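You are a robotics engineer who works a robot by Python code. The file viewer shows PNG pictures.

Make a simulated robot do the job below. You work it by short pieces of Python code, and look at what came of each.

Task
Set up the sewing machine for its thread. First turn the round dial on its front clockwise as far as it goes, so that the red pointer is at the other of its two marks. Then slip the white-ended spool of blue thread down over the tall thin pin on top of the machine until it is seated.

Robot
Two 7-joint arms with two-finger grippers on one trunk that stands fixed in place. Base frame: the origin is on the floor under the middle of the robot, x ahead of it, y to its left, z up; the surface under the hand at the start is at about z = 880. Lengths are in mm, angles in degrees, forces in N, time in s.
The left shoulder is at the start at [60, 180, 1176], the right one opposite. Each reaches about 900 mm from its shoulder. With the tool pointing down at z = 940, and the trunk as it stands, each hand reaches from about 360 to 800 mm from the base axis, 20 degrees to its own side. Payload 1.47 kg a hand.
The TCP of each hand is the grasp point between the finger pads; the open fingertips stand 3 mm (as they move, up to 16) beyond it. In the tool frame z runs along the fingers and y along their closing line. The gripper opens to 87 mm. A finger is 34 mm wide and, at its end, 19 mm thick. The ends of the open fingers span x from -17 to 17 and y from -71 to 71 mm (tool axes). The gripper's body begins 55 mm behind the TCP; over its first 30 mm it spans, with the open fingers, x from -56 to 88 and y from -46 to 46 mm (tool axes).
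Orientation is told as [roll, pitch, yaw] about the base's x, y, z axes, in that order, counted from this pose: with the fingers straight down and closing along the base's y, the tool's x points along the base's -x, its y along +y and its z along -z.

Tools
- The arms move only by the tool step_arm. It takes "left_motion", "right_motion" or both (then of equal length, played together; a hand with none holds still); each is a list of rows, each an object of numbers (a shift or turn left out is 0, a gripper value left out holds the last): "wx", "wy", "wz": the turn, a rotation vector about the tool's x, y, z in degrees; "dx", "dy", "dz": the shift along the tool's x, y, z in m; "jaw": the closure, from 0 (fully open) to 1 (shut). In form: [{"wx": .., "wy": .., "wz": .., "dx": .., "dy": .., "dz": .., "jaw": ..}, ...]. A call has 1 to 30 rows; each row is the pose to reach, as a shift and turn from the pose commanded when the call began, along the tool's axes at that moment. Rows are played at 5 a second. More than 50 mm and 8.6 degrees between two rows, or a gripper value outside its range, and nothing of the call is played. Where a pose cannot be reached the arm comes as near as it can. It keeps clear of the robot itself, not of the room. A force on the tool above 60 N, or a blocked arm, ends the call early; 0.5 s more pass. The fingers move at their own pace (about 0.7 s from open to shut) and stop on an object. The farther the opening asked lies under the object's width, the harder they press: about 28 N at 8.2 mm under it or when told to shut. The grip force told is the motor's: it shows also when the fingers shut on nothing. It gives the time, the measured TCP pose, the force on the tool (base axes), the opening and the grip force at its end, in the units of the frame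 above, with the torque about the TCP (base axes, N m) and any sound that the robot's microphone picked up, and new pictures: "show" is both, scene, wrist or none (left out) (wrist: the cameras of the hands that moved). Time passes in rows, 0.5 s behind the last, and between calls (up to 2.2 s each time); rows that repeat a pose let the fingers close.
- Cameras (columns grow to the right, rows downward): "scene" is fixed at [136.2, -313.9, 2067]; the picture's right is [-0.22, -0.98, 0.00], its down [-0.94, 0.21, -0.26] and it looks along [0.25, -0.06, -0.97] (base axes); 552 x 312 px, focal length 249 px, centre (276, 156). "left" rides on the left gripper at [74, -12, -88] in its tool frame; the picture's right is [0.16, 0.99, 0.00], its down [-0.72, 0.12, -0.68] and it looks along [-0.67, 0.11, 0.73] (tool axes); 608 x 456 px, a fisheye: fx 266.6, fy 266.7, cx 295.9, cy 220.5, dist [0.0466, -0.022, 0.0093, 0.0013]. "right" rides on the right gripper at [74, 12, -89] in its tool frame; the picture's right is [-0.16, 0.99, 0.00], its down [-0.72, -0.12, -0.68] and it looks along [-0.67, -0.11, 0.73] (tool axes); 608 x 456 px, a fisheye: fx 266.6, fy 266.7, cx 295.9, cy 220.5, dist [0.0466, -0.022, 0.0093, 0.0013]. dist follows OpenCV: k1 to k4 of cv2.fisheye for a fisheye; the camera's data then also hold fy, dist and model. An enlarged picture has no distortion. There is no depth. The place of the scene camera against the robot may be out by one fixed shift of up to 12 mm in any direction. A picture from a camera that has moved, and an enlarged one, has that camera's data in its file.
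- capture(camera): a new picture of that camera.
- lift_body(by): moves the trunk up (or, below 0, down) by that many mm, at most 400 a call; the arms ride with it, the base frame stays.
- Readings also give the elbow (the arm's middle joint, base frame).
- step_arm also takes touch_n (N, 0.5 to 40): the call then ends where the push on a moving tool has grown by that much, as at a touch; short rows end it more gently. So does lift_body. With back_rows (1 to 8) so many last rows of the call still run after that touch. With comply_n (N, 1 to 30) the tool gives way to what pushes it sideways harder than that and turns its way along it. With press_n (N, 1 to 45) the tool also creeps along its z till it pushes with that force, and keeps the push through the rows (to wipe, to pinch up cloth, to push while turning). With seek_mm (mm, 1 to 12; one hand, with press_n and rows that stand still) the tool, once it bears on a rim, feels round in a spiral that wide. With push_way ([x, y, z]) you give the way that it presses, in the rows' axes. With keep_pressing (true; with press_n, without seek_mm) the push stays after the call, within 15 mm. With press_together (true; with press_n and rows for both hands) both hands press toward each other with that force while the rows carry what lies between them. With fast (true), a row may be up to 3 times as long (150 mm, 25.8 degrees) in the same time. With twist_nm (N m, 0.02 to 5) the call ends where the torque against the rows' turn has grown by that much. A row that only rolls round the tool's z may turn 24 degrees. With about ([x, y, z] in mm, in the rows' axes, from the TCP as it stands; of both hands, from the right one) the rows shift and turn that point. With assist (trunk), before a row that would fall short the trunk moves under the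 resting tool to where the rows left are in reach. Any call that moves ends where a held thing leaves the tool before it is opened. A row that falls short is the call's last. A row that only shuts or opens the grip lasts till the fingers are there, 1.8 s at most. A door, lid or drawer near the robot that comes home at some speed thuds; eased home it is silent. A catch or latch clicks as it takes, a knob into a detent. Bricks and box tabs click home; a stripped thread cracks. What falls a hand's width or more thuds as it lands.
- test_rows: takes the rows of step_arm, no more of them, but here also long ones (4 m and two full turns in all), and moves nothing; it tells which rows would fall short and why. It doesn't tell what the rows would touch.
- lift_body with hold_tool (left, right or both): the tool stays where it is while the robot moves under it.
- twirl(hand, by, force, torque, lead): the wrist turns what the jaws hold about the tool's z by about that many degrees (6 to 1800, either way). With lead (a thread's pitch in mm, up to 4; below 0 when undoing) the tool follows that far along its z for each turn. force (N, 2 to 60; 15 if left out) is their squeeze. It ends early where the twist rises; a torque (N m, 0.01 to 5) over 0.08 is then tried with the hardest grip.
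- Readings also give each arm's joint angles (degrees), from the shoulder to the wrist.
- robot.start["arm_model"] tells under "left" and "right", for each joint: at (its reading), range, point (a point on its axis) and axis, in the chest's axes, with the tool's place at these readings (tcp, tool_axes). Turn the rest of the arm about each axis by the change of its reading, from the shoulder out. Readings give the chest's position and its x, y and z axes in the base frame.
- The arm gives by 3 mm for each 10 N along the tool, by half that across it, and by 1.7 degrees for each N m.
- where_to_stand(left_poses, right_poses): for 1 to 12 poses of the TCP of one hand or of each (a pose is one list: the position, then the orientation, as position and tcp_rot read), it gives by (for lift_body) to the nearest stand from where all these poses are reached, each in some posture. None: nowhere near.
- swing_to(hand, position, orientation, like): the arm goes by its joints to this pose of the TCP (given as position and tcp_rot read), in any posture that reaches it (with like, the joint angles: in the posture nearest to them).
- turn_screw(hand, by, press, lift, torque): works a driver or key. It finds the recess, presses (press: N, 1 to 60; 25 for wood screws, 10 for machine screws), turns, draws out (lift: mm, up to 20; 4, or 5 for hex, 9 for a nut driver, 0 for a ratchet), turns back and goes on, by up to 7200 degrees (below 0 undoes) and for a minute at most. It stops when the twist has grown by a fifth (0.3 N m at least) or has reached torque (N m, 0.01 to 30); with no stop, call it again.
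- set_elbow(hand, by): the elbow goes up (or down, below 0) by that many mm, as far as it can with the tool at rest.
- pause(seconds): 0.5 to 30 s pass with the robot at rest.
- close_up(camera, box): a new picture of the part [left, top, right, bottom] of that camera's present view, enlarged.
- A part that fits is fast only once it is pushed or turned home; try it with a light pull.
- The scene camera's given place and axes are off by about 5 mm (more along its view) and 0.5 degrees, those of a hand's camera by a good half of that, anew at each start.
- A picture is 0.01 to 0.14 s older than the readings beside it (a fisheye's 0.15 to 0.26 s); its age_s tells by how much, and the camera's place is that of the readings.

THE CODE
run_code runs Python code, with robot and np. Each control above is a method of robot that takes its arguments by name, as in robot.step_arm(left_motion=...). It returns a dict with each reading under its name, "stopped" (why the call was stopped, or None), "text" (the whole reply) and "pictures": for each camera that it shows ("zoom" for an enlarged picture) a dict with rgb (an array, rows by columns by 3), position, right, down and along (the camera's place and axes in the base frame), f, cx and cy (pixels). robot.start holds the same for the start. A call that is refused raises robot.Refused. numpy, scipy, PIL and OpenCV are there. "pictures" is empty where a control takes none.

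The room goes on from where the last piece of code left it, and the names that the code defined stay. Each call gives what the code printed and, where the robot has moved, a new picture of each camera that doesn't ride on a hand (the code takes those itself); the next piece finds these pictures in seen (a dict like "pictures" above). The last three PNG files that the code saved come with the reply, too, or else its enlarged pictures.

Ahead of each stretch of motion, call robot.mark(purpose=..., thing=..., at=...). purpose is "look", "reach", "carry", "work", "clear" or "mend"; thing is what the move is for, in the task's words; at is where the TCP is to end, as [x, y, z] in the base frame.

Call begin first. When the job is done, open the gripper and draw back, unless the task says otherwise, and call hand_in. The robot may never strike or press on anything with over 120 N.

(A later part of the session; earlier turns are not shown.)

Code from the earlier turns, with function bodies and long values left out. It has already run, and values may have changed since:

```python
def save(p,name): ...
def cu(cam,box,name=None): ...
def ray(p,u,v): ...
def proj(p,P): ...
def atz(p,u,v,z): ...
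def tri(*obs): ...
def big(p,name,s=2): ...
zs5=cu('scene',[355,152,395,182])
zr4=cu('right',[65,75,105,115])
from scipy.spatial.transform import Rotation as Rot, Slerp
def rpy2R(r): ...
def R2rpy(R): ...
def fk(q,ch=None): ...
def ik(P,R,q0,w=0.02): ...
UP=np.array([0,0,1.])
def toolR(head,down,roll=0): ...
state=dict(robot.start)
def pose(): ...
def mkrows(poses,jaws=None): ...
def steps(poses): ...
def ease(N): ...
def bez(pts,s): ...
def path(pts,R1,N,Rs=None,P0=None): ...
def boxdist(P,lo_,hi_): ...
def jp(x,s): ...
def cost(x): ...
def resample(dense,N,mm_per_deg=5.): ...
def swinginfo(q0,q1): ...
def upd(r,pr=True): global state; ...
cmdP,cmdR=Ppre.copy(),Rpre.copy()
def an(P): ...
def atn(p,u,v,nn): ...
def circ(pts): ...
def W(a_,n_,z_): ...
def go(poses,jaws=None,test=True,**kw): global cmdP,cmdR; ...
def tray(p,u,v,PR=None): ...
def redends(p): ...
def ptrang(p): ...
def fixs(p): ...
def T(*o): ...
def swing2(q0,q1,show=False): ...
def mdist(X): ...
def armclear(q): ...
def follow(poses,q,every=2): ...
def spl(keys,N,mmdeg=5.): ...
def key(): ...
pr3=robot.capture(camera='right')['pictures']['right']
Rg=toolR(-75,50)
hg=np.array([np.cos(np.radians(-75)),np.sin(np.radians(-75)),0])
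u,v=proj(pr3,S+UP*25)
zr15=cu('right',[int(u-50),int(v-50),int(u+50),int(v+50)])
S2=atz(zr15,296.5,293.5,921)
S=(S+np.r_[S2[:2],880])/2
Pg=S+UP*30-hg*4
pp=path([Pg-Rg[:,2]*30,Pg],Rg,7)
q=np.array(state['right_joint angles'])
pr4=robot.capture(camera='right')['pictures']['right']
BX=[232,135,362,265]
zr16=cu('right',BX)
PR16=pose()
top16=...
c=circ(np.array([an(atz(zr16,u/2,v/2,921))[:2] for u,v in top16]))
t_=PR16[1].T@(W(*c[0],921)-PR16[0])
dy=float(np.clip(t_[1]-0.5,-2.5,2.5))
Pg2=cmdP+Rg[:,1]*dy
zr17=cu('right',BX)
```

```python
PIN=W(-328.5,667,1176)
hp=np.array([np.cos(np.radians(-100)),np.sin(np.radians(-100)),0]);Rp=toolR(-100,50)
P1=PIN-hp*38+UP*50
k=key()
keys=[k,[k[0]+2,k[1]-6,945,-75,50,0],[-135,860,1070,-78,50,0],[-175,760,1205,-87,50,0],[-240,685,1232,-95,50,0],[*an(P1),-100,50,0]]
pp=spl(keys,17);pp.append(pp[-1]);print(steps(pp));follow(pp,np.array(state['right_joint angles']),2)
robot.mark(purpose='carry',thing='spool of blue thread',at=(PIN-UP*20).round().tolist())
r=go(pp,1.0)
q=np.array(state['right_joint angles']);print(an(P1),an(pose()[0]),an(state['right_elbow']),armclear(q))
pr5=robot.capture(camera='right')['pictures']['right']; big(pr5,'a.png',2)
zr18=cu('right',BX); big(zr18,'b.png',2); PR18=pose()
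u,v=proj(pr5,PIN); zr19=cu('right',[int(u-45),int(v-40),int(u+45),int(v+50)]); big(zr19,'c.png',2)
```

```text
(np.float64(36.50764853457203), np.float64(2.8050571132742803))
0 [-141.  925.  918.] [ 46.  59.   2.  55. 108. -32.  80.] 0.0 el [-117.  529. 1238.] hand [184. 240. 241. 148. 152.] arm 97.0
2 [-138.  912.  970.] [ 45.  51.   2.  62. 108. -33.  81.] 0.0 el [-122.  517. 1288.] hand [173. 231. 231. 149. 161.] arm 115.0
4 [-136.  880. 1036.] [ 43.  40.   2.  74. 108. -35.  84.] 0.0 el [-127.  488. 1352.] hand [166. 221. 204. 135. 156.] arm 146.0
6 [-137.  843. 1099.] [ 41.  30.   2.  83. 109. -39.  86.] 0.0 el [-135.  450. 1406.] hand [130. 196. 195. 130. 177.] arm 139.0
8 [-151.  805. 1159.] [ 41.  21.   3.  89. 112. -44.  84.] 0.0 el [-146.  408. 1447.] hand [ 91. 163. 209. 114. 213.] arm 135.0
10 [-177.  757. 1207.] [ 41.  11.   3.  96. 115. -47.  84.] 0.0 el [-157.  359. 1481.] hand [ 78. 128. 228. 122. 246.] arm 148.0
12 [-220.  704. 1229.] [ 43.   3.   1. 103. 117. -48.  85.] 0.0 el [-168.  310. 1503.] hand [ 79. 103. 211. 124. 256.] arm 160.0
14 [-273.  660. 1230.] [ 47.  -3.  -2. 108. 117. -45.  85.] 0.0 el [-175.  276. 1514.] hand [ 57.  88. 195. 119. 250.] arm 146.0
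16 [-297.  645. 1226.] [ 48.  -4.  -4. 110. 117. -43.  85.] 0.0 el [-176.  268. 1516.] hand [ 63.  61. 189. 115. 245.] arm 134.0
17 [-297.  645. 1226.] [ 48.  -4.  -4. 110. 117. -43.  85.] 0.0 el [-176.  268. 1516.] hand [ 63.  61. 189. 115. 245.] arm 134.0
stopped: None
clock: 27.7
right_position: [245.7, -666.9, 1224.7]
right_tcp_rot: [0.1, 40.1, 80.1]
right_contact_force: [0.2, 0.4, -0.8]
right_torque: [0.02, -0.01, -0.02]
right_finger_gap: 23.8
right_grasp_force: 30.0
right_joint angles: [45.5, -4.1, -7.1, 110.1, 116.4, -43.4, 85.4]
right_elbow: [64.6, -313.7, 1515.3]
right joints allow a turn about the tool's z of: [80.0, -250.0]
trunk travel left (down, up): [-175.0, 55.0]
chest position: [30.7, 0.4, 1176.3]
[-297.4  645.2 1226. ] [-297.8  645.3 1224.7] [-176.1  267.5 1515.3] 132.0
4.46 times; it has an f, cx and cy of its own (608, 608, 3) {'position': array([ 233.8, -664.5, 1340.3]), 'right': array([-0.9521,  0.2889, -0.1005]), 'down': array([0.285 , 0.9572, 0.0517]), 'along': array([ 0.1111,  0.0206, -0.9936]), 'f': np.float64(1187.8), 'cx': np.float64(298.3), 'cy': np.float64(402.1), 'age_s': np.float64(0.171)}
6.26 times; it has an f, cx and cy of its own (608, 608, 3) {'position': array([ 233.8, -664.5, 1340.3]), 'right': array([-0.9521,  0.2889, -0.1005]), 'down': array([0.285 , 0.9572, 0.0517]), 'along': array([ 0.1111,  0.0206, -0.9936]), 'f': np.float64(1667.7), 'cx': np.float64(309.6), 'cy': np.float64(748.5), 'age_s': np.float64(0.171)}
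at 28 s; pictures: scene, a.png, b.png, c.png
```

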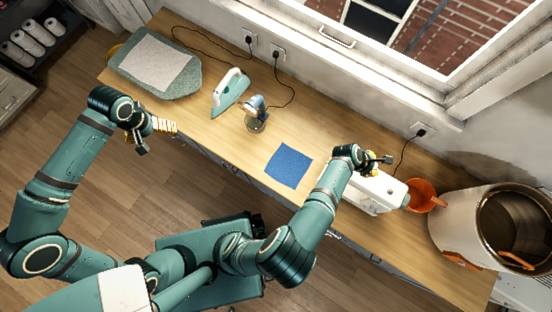

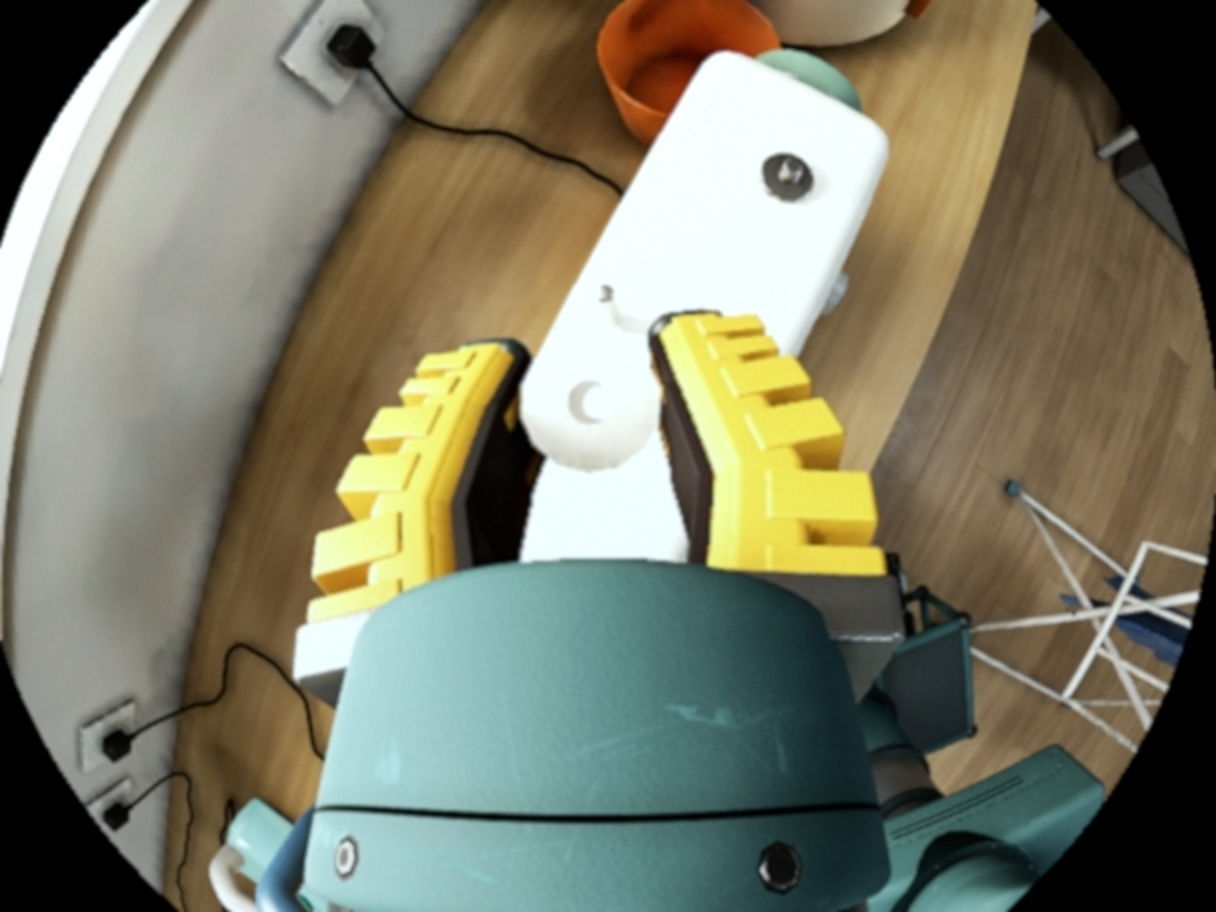

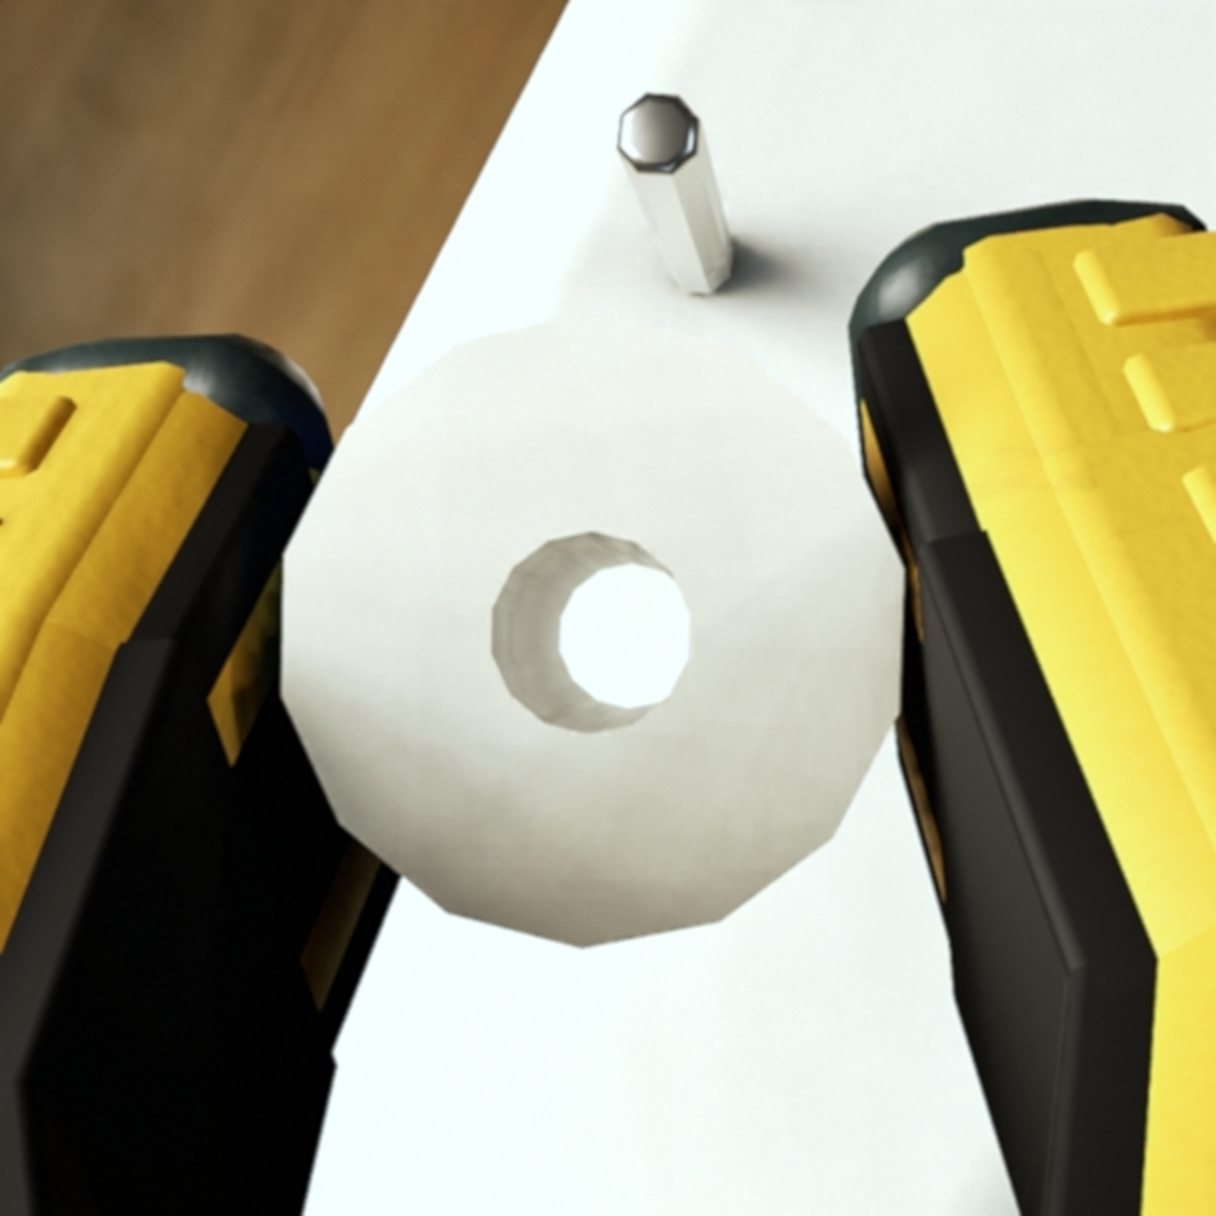

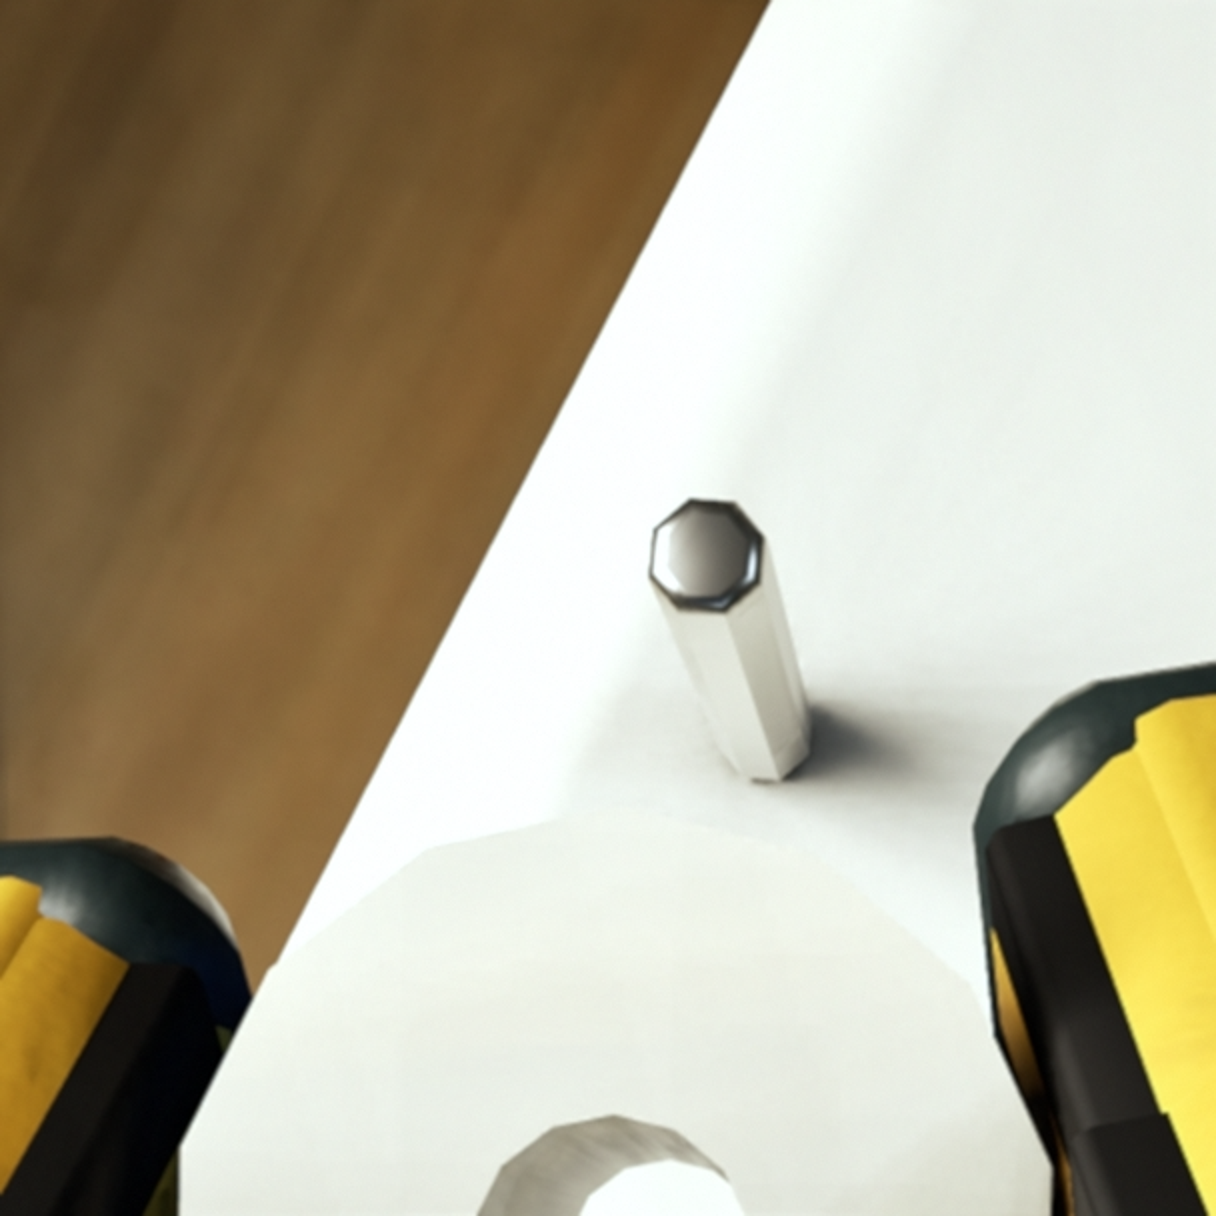

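```python
print('pin',T((zr18,329,66.5),(zr4,275,340)),T((zr18,350.5,132),(zr4,453,295)),T((zr18,329,66.5),(fixs(zs5),298,172.5)))
print([an(atz(zr18,329,66.5,z)) for z in (1172,1176,1180)],an(atz(zr18,350.5,132,1127)))
def atd(p,u,v,dep):
    o,d=ray(p,u,v); return o+d*dep/(d@np.array(p['along']))
print('check upright before grip',an(atz(zr16,505/2,606/2,920)),an(atz(zr16,601/2,624/2,880)))
Tw,Bw=atd(zr18,591/2,632/2,104),atd(zr18,631.5/2,635/2,144)
ax=(Tw-Bw)/np.linalg.norm(Tw-Bw);print(an(Tw),an(Bw),'tilt',np.degrees(np.arccos(ax[2])))
Bt=PR18[1].T@(Bw-PR18[0]);axt=PR18[1].T@ax;print(Bt,axt)
v=Rp@axt; c=np.cross(v,UP); Ri=Rot.from_rotvec(c/np.linalg.norm(c)*np.arcsin(np.linalg.norm(c))).as_matrix()@Rp
PIN=atz(zr18,329,66.5,1176)
P2=PIN+UP*8-Ri@Bt; print(an(P2),R2rpy(Ri))
pp=path([P2+UP*10,P2],Ri,5);pp.append(pp[-1])
r=go(pp,1.0)
print(an(pose()[0]),an(pose()[0]+pose()[1]@Bt))
zr20=cu('right',BX); big(zr20,'b.png',2); PR20=pose()
```

```text
pin (array([-330.4,  665. , 1176. ]), [1.8, 1.8]) (array([-329.8,  664.7, 1127.8]), [2.0, 2.0]) (array([-327. ,  662.1, 1189.9]), [2.5, 2.5])
[array([-332.4,  664.4, 1172. ]), array([-331.7,  663.7, 1176. ]), array([-331.1,  663. , 1180. ])] [-331.4  663.4 1127. ]
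check upright before grip [-145.8  930.3  920. ] [-146.1  930.1  880. ]
[-301.4  645.6 1236.6] [-301.1  647.4 1196.5] tilt 2.561416141996082
[-15.17358507   0.12416685  24.11571596] [ 0.62758539  0.04092253 -0.77747149]
[-328.3  662.9 1212.3] [ 3.01300657 38.87220079 81.9142696 ]
stopped: None
clock: 29.3
right_position: [238.0, -701.4, 1211.6]
right_tcp_rot: [3.2, 39.0, 82.0]
right_contact_force: [0.7, -0.5, 0.5]
right_torque: [0.0, -0.02, 0.01]
right_finger_gap: 23.8
right_grasp_force: 30.1
right_joint angles: [47.3, 0.7, -9.9, 104.5, 120.3, -41.8, 78.6]
right_elbow: [84.4, -336.0, 1505.9]
right joints allow a turn about the tool's z of: [90.0, -250.0]
trunk travel left (down, up): [-175.0, 55.0]
chest position: [30.1, -0.3, 1176.2]
[-327.7  664.3 1211.6] [-331.2  665.1 1183.3]
4.46 times; it has an f, cx and cy of its own (608, 608, 3) {'position': array([ 230.5, -702.3, 1326.5]), 'right': array([-0.9546,  0.2918, -0.0597]), 'down': array([0.2878, 0.9554, 0.0668]), 'along': array([ 0.0764,  0.0465, -0.996 ]), 'f': np.float64(1187.8), 'cx': np.float64(298.3), 'cy': np.float64(402.1), 'age_s': np.float64(0.171)}
at 29 s; pictures: scene, b.png
```

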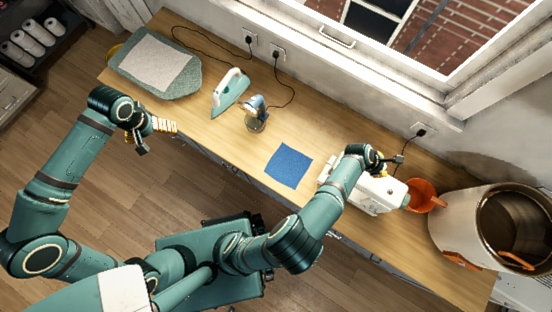

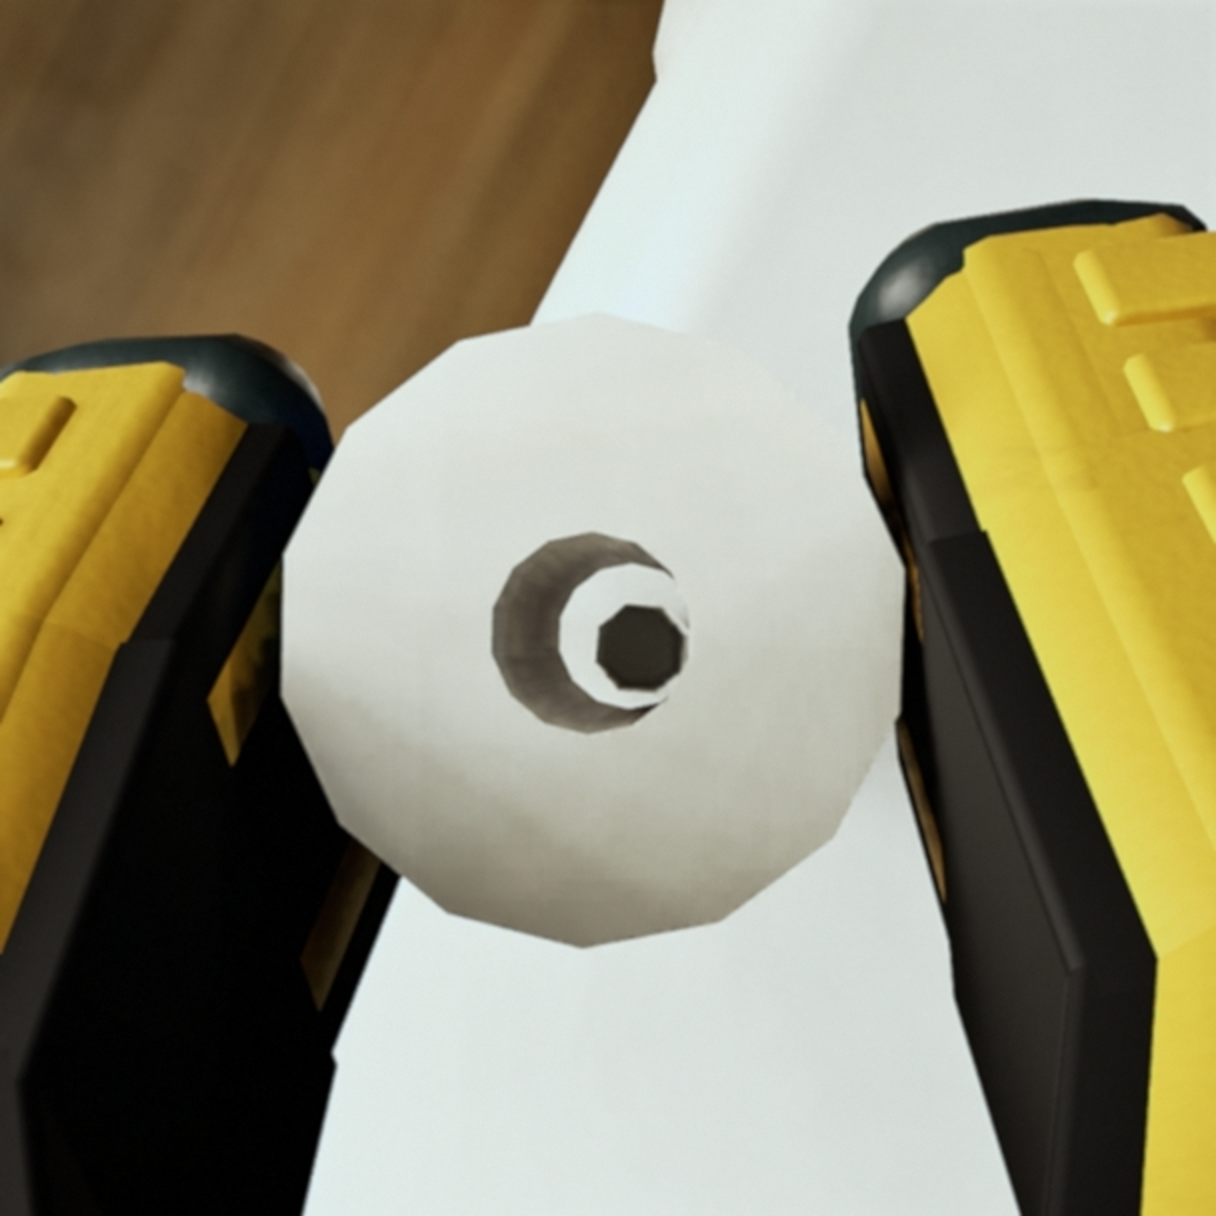

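```python
pin2=atz(zr20,641/2,648/2,1176);Bw=atd(zr20,631.5/2,635/2,144);print(an(pin2),an(Bw))
d=pin2-Bw;d[2]=0;d=d*min(1,1.0/np.linalg.norm(d));print(an(d))
Pc=cmdP+d
pp=[(Pc-UP*h,Ri) for h in (2,5,8,12,17,22,27,32,37,42,47,51,54,56,57.5,59,60.5,62)]
robot.mark(purpose='carry',thing='spool of blue thread',at=(Pc-UP*57).round().tolist())
r=go(pp,1.0,touch_n=4)
print(an(pose()[0]),an(pose()[0]+pose()[1]@Bt))
zr21=cu('right',BX); big(zr21,'a.png',2)
zs11=cu('scene',[350,145,400,185]); big(zs11,'b.png',2)
```

```text
[-330.6  665.  1176. ] [-331.1  665.6 1182.3]
[ 0.6 -0.7  0. ]
stopped: stopped in row 15 (right hand): the force on the tool changed by as much as was asked; the commanded pose now lies on the row's line, as far along as the tool got
clock: 32.8
right_position: [236.1, -700.6, 1159.4]
right_tcp_rot: [3.2, 38.9, 82.0]
right_contact_force: [0.9, 0.5, 0.8]
right_torque: [0.02, 0.01, 0.03]
right_finger_gap: 23.8
right_grasp_force: 29.5
right_joint angles: [47.8, 4.6, -11.4, 108.7, 112.7, -36.3, 88.6]
right_elbow: [96.5, -354.0, 1492.5]
right joints allow a turn about the tool's z of: [80.0, -260.0]
trunk travel left (down, up): [-175.0, 55.0]
chest position: [30.1, -0.1, 1176.1]
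stopped in row 15 (right hand): the force on the tool changed by as much as was asked; the commanded pose now lies on the row's line, as far along as the tool got
[-328.5  662.3 1159.4] [-332.   663.2 1131.1]
4.46 times; it has an f, cx and cy of its own (608, 608, 3) {'position': array([ 228.7, -700.2, 1274.6]), 'right': array([-0.9542,  0.2936, -0.057 ]), 'down': array([0.2897, 0.9548, 0.0671]), 'along': array([ 0.0741,  0.0475, -0.9961]), 'f': np.float64(1187.8), 'cx': np.float64(298.3), 'cy': np.float64(402.1), 'age_s': np.float64(0.174)}
7.80 times; it has an f, cx and cy of its own (312, 552, 3) {'position': array([ 136.2, -313.9, 2067. ]), 'right': array([-0.2162, -0.9764,  0.    ]), 'down': array([-0.9439,  0.209 , -0.2557]), 'along': array([ 0.2496, -0.0553, -0.9668]), 'f': np.float64(1940.5), 'cx': np.float64(-496.2), 'cy': np.float64(85.8), 'age_s': np.float64(0.02)}
at 33 s; pictures: scene, a.png, b.png
```

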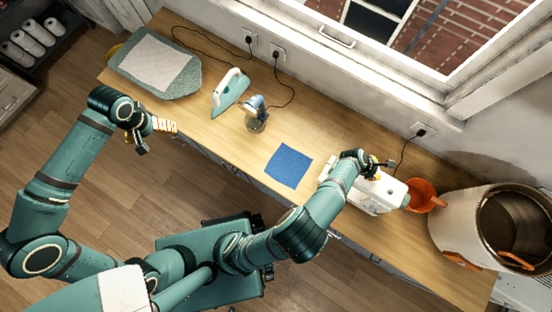

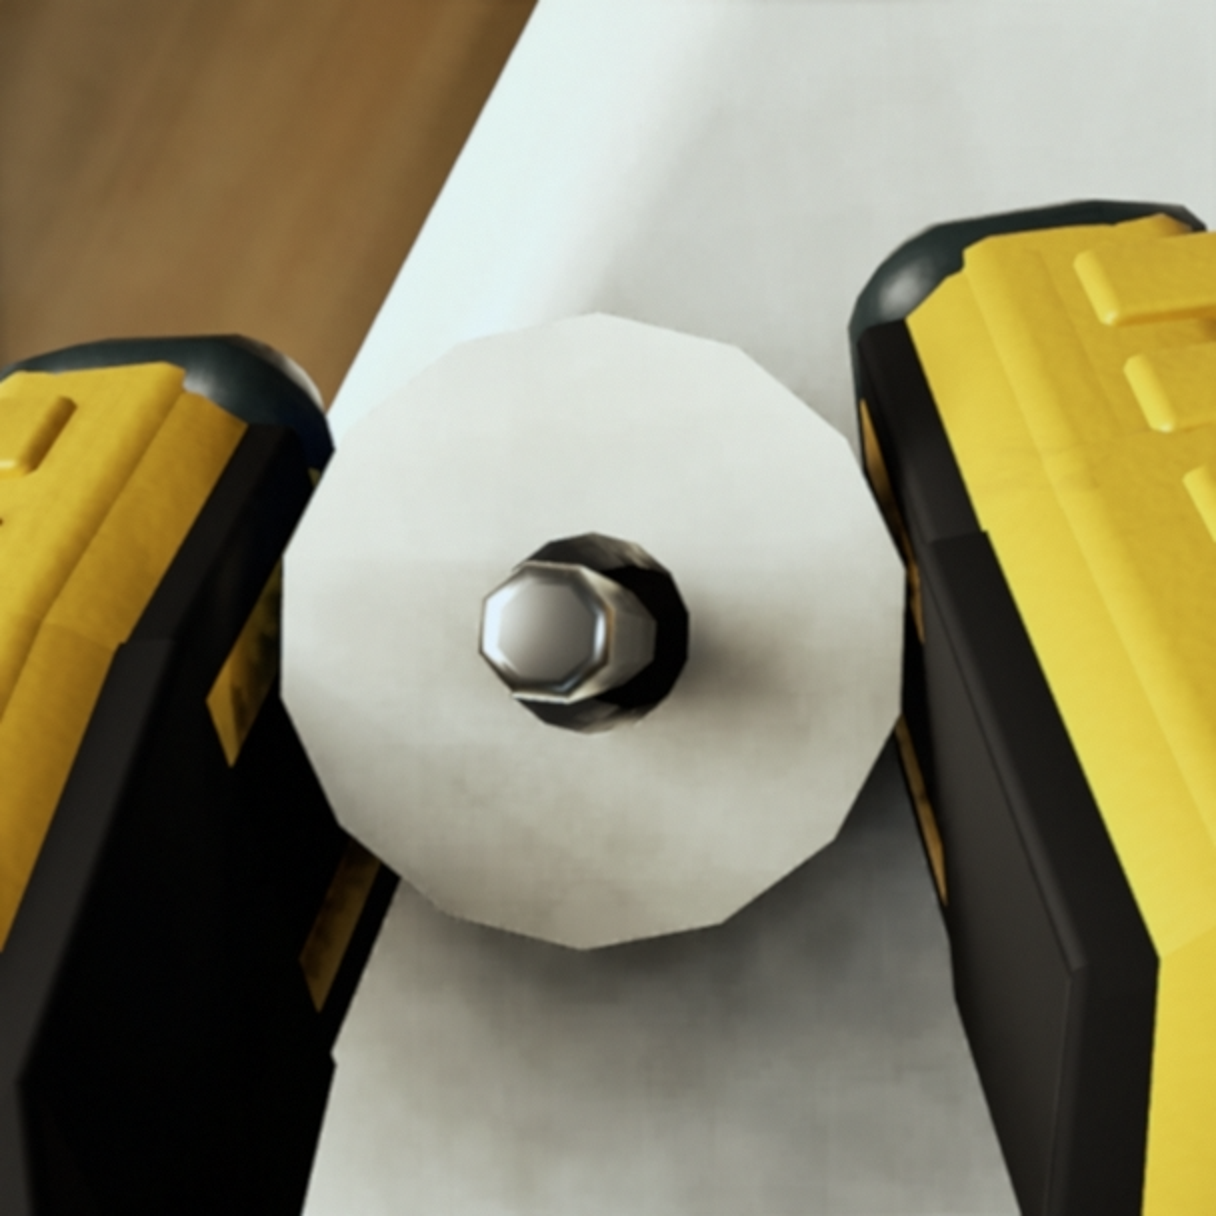

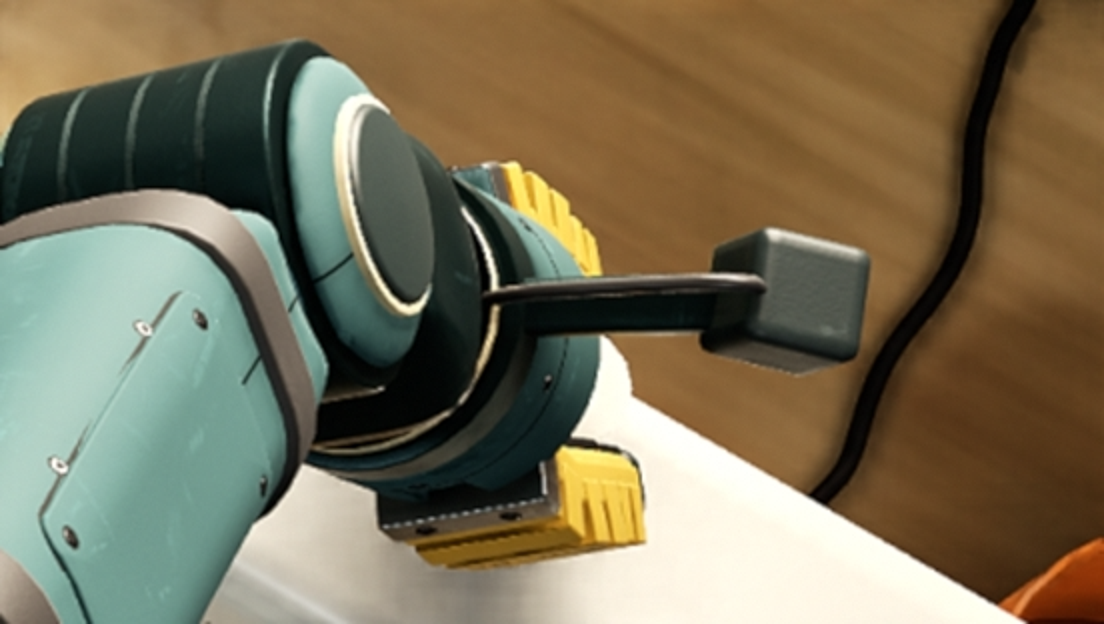

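```python
P3=cmdP-UP*1.5; R3=cmdR.copy()
Pe=P3-Rp[:,2]*125+UP*25
robot.mark(purpose='clear',thing='spool of blue thread',at=Pe.round().tolist())
back=path([P3-Rp[:,2]*50,Pe],toolR(-95,50),7,Rs=R3,P0=P3)
pp=[(P3,R3),(P3,R3)]+back
r=go(pp,[1,.4,.4,.35,.25,.15,0,0,0])
pr6=robot.capture(camera='right')['pictures']['right']
u,v=proj(pr6,PIN-UP*25); zr22=cu('right',[int(u-40),int(v-40),int(u+40),int(v+40)]); big(zr22,'a.png',2)
zs12=cu('scene',[345,150,410,220]); big(zs12,'b.png',2)
zs13=cu('scene',[355,190,395,220]); big(zs13,'c.png',2)
```

```text
stopped: None
clock: 35.4
right_position: [250.7, -621.3, 1278.4]
right_tcp_rot: [0.2, 39.9, 85.2]
right_contact_force: [-0.3, -0.2, 0.4]
right_torque: [0.01, 0.0, 0.01]
right_finger_gap: 87.0
right_grasp_force: 0.0
right_joint angles: [40.3, -13.0, -5.1, 112.6, 120.3, -49.6, 78.2]
right_elbow: [20.4, -278.8, 1527.8]
right joints allow a turn about the tool's z of: [90.0, -250.0]
trunk travel left (down, up): [-175.0, 55.0]
chest position: [30.2, -0.3, 1176.1]
6.41 times; it has an f, cx and cy of its own (608, 608, 3) {'position': array([ 238.9, -618.4, 1393.7]), 'right': array([-0.9733,  0.2064, -0.1004]), 'down': array([0.2016, 0.9779, 0.0553]), 'along': array([ 0.1097,  0.0336, -0.9934]), 'f': np.float64(1709.3), 'cx': np.float64(224.1), 'cy': np.float64(1035.0), 'age_s': np.float64(0.187)}
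4.46 times; it has an f, cx and cy of its own (312, 552, 3) {'position': array([ 136.2, -313.9, 2067. ]), 'right': array([-0.2162, -0.9764,  0.    ]), 'down': array([-0.9439,  0.209 , -0.2557]), 'along': array([ 0.2496, -0.0553, -0.9668]), 'f': np.float64(1108.9), 'cx': np.float64(-176.4), 'cy': np.float64(26.7), 'age_s': np.float64(0.033)}
10.40 times; it has an f, cx and cy of its own (312, 552, 3) {'position': array([ 136.2, -313.9, 2067. ]), 'right': array([-0.2162, -0.9764,  0.    ]), 'down': array([-0.9439,  0.209 , -0.2557]), 'along': array([ 0.2496, -0.0553, -0.9668]), 'f': np.float64(2587.4), 'cx': np.float64(-753.6), 'cy': np.float64(-353.6), 'age_s': np.float64(0.033)}
at 35 s; pictures: scene, a.png, b.png, c.png
```

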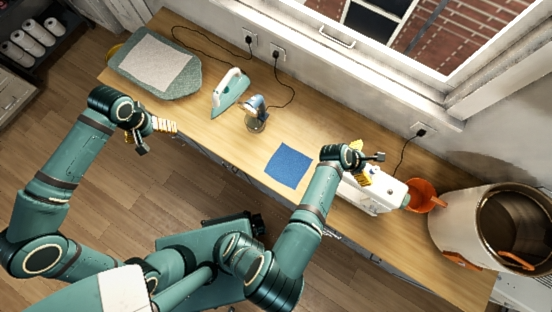

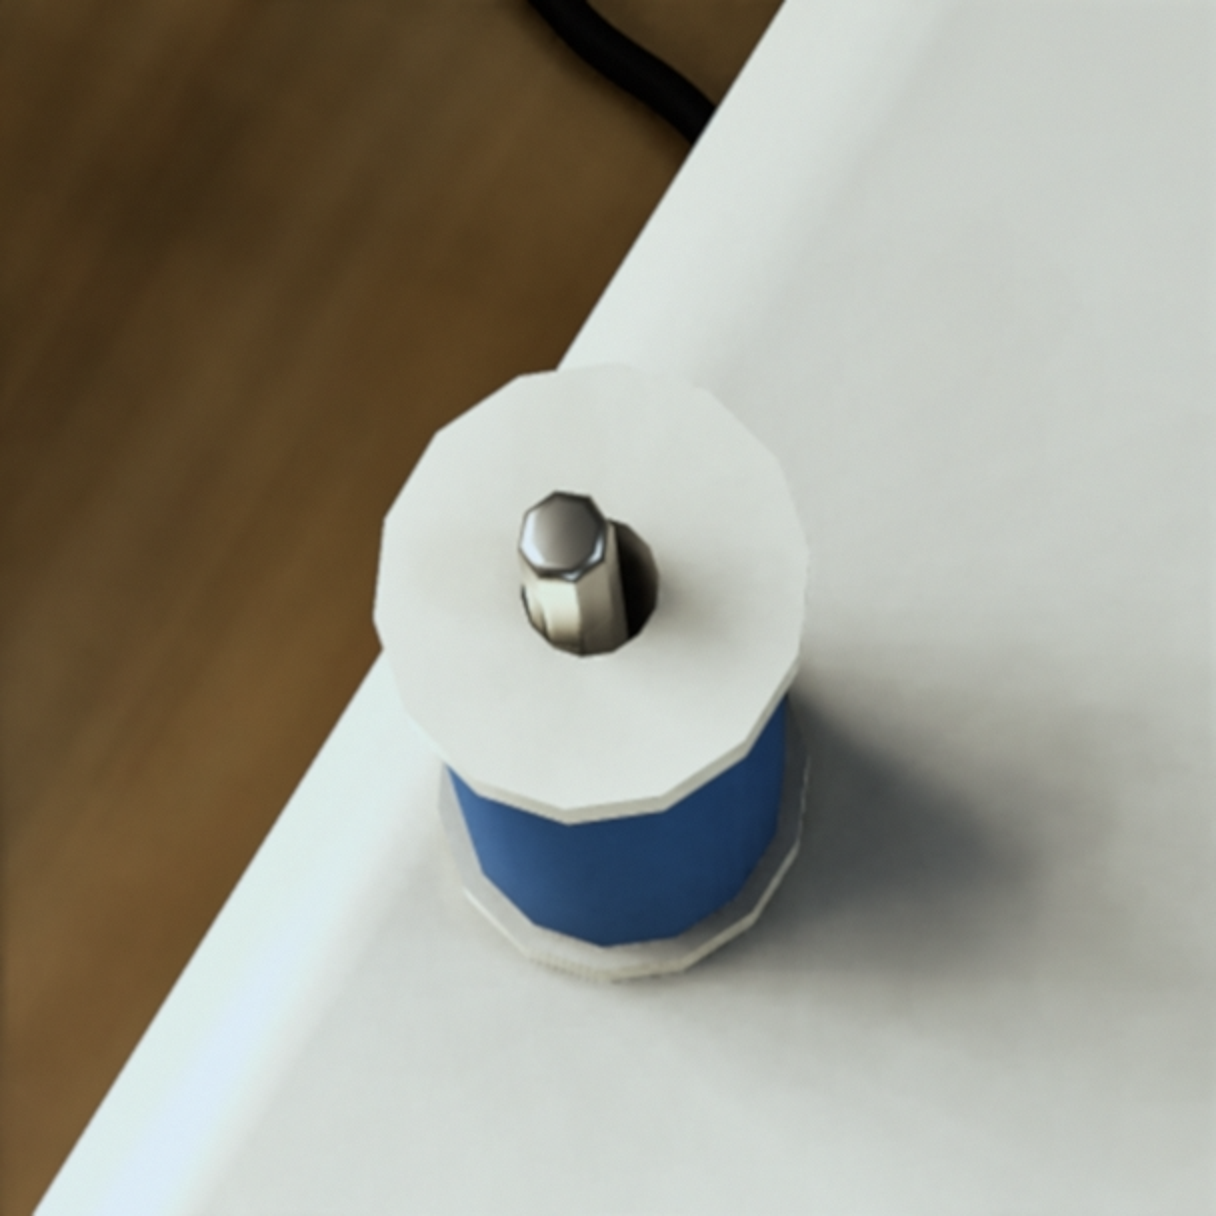

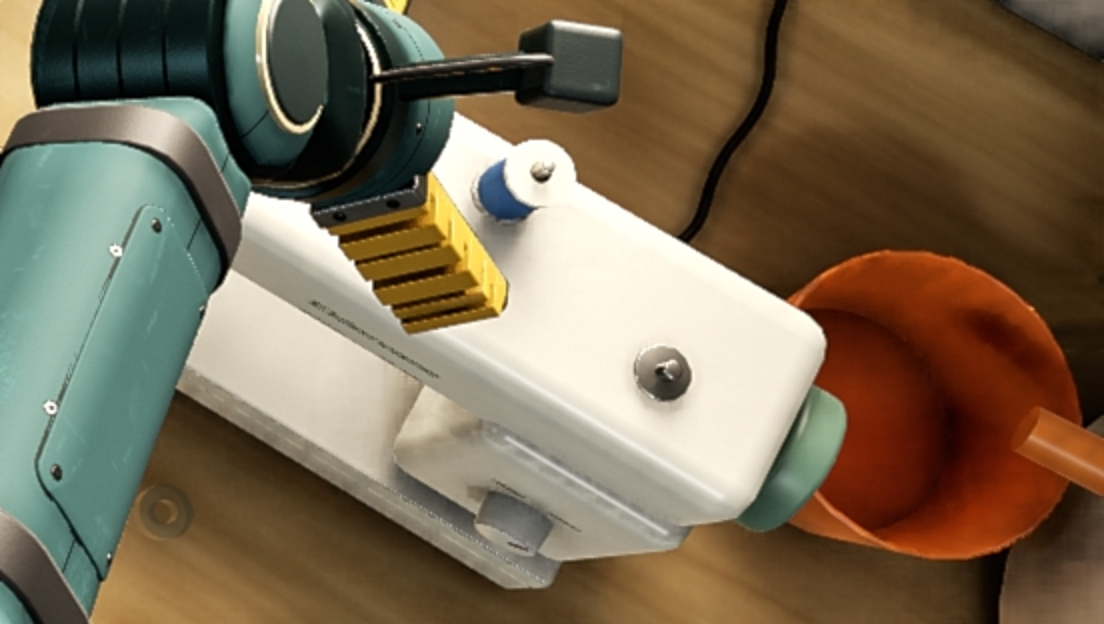

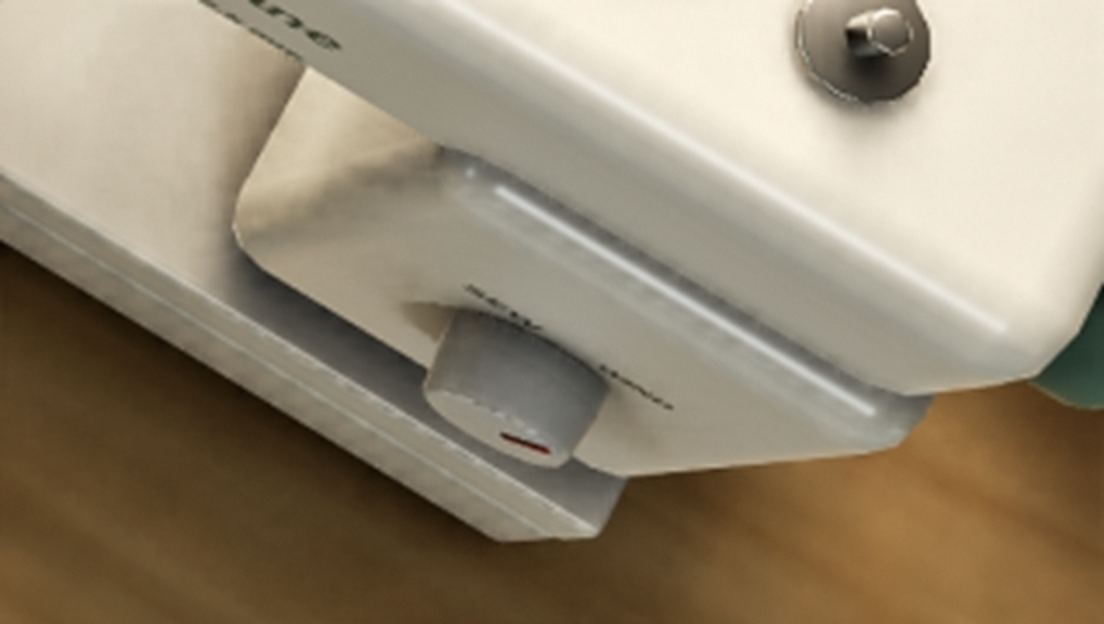

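Request:
hand_in()

```text
Handed in.
```

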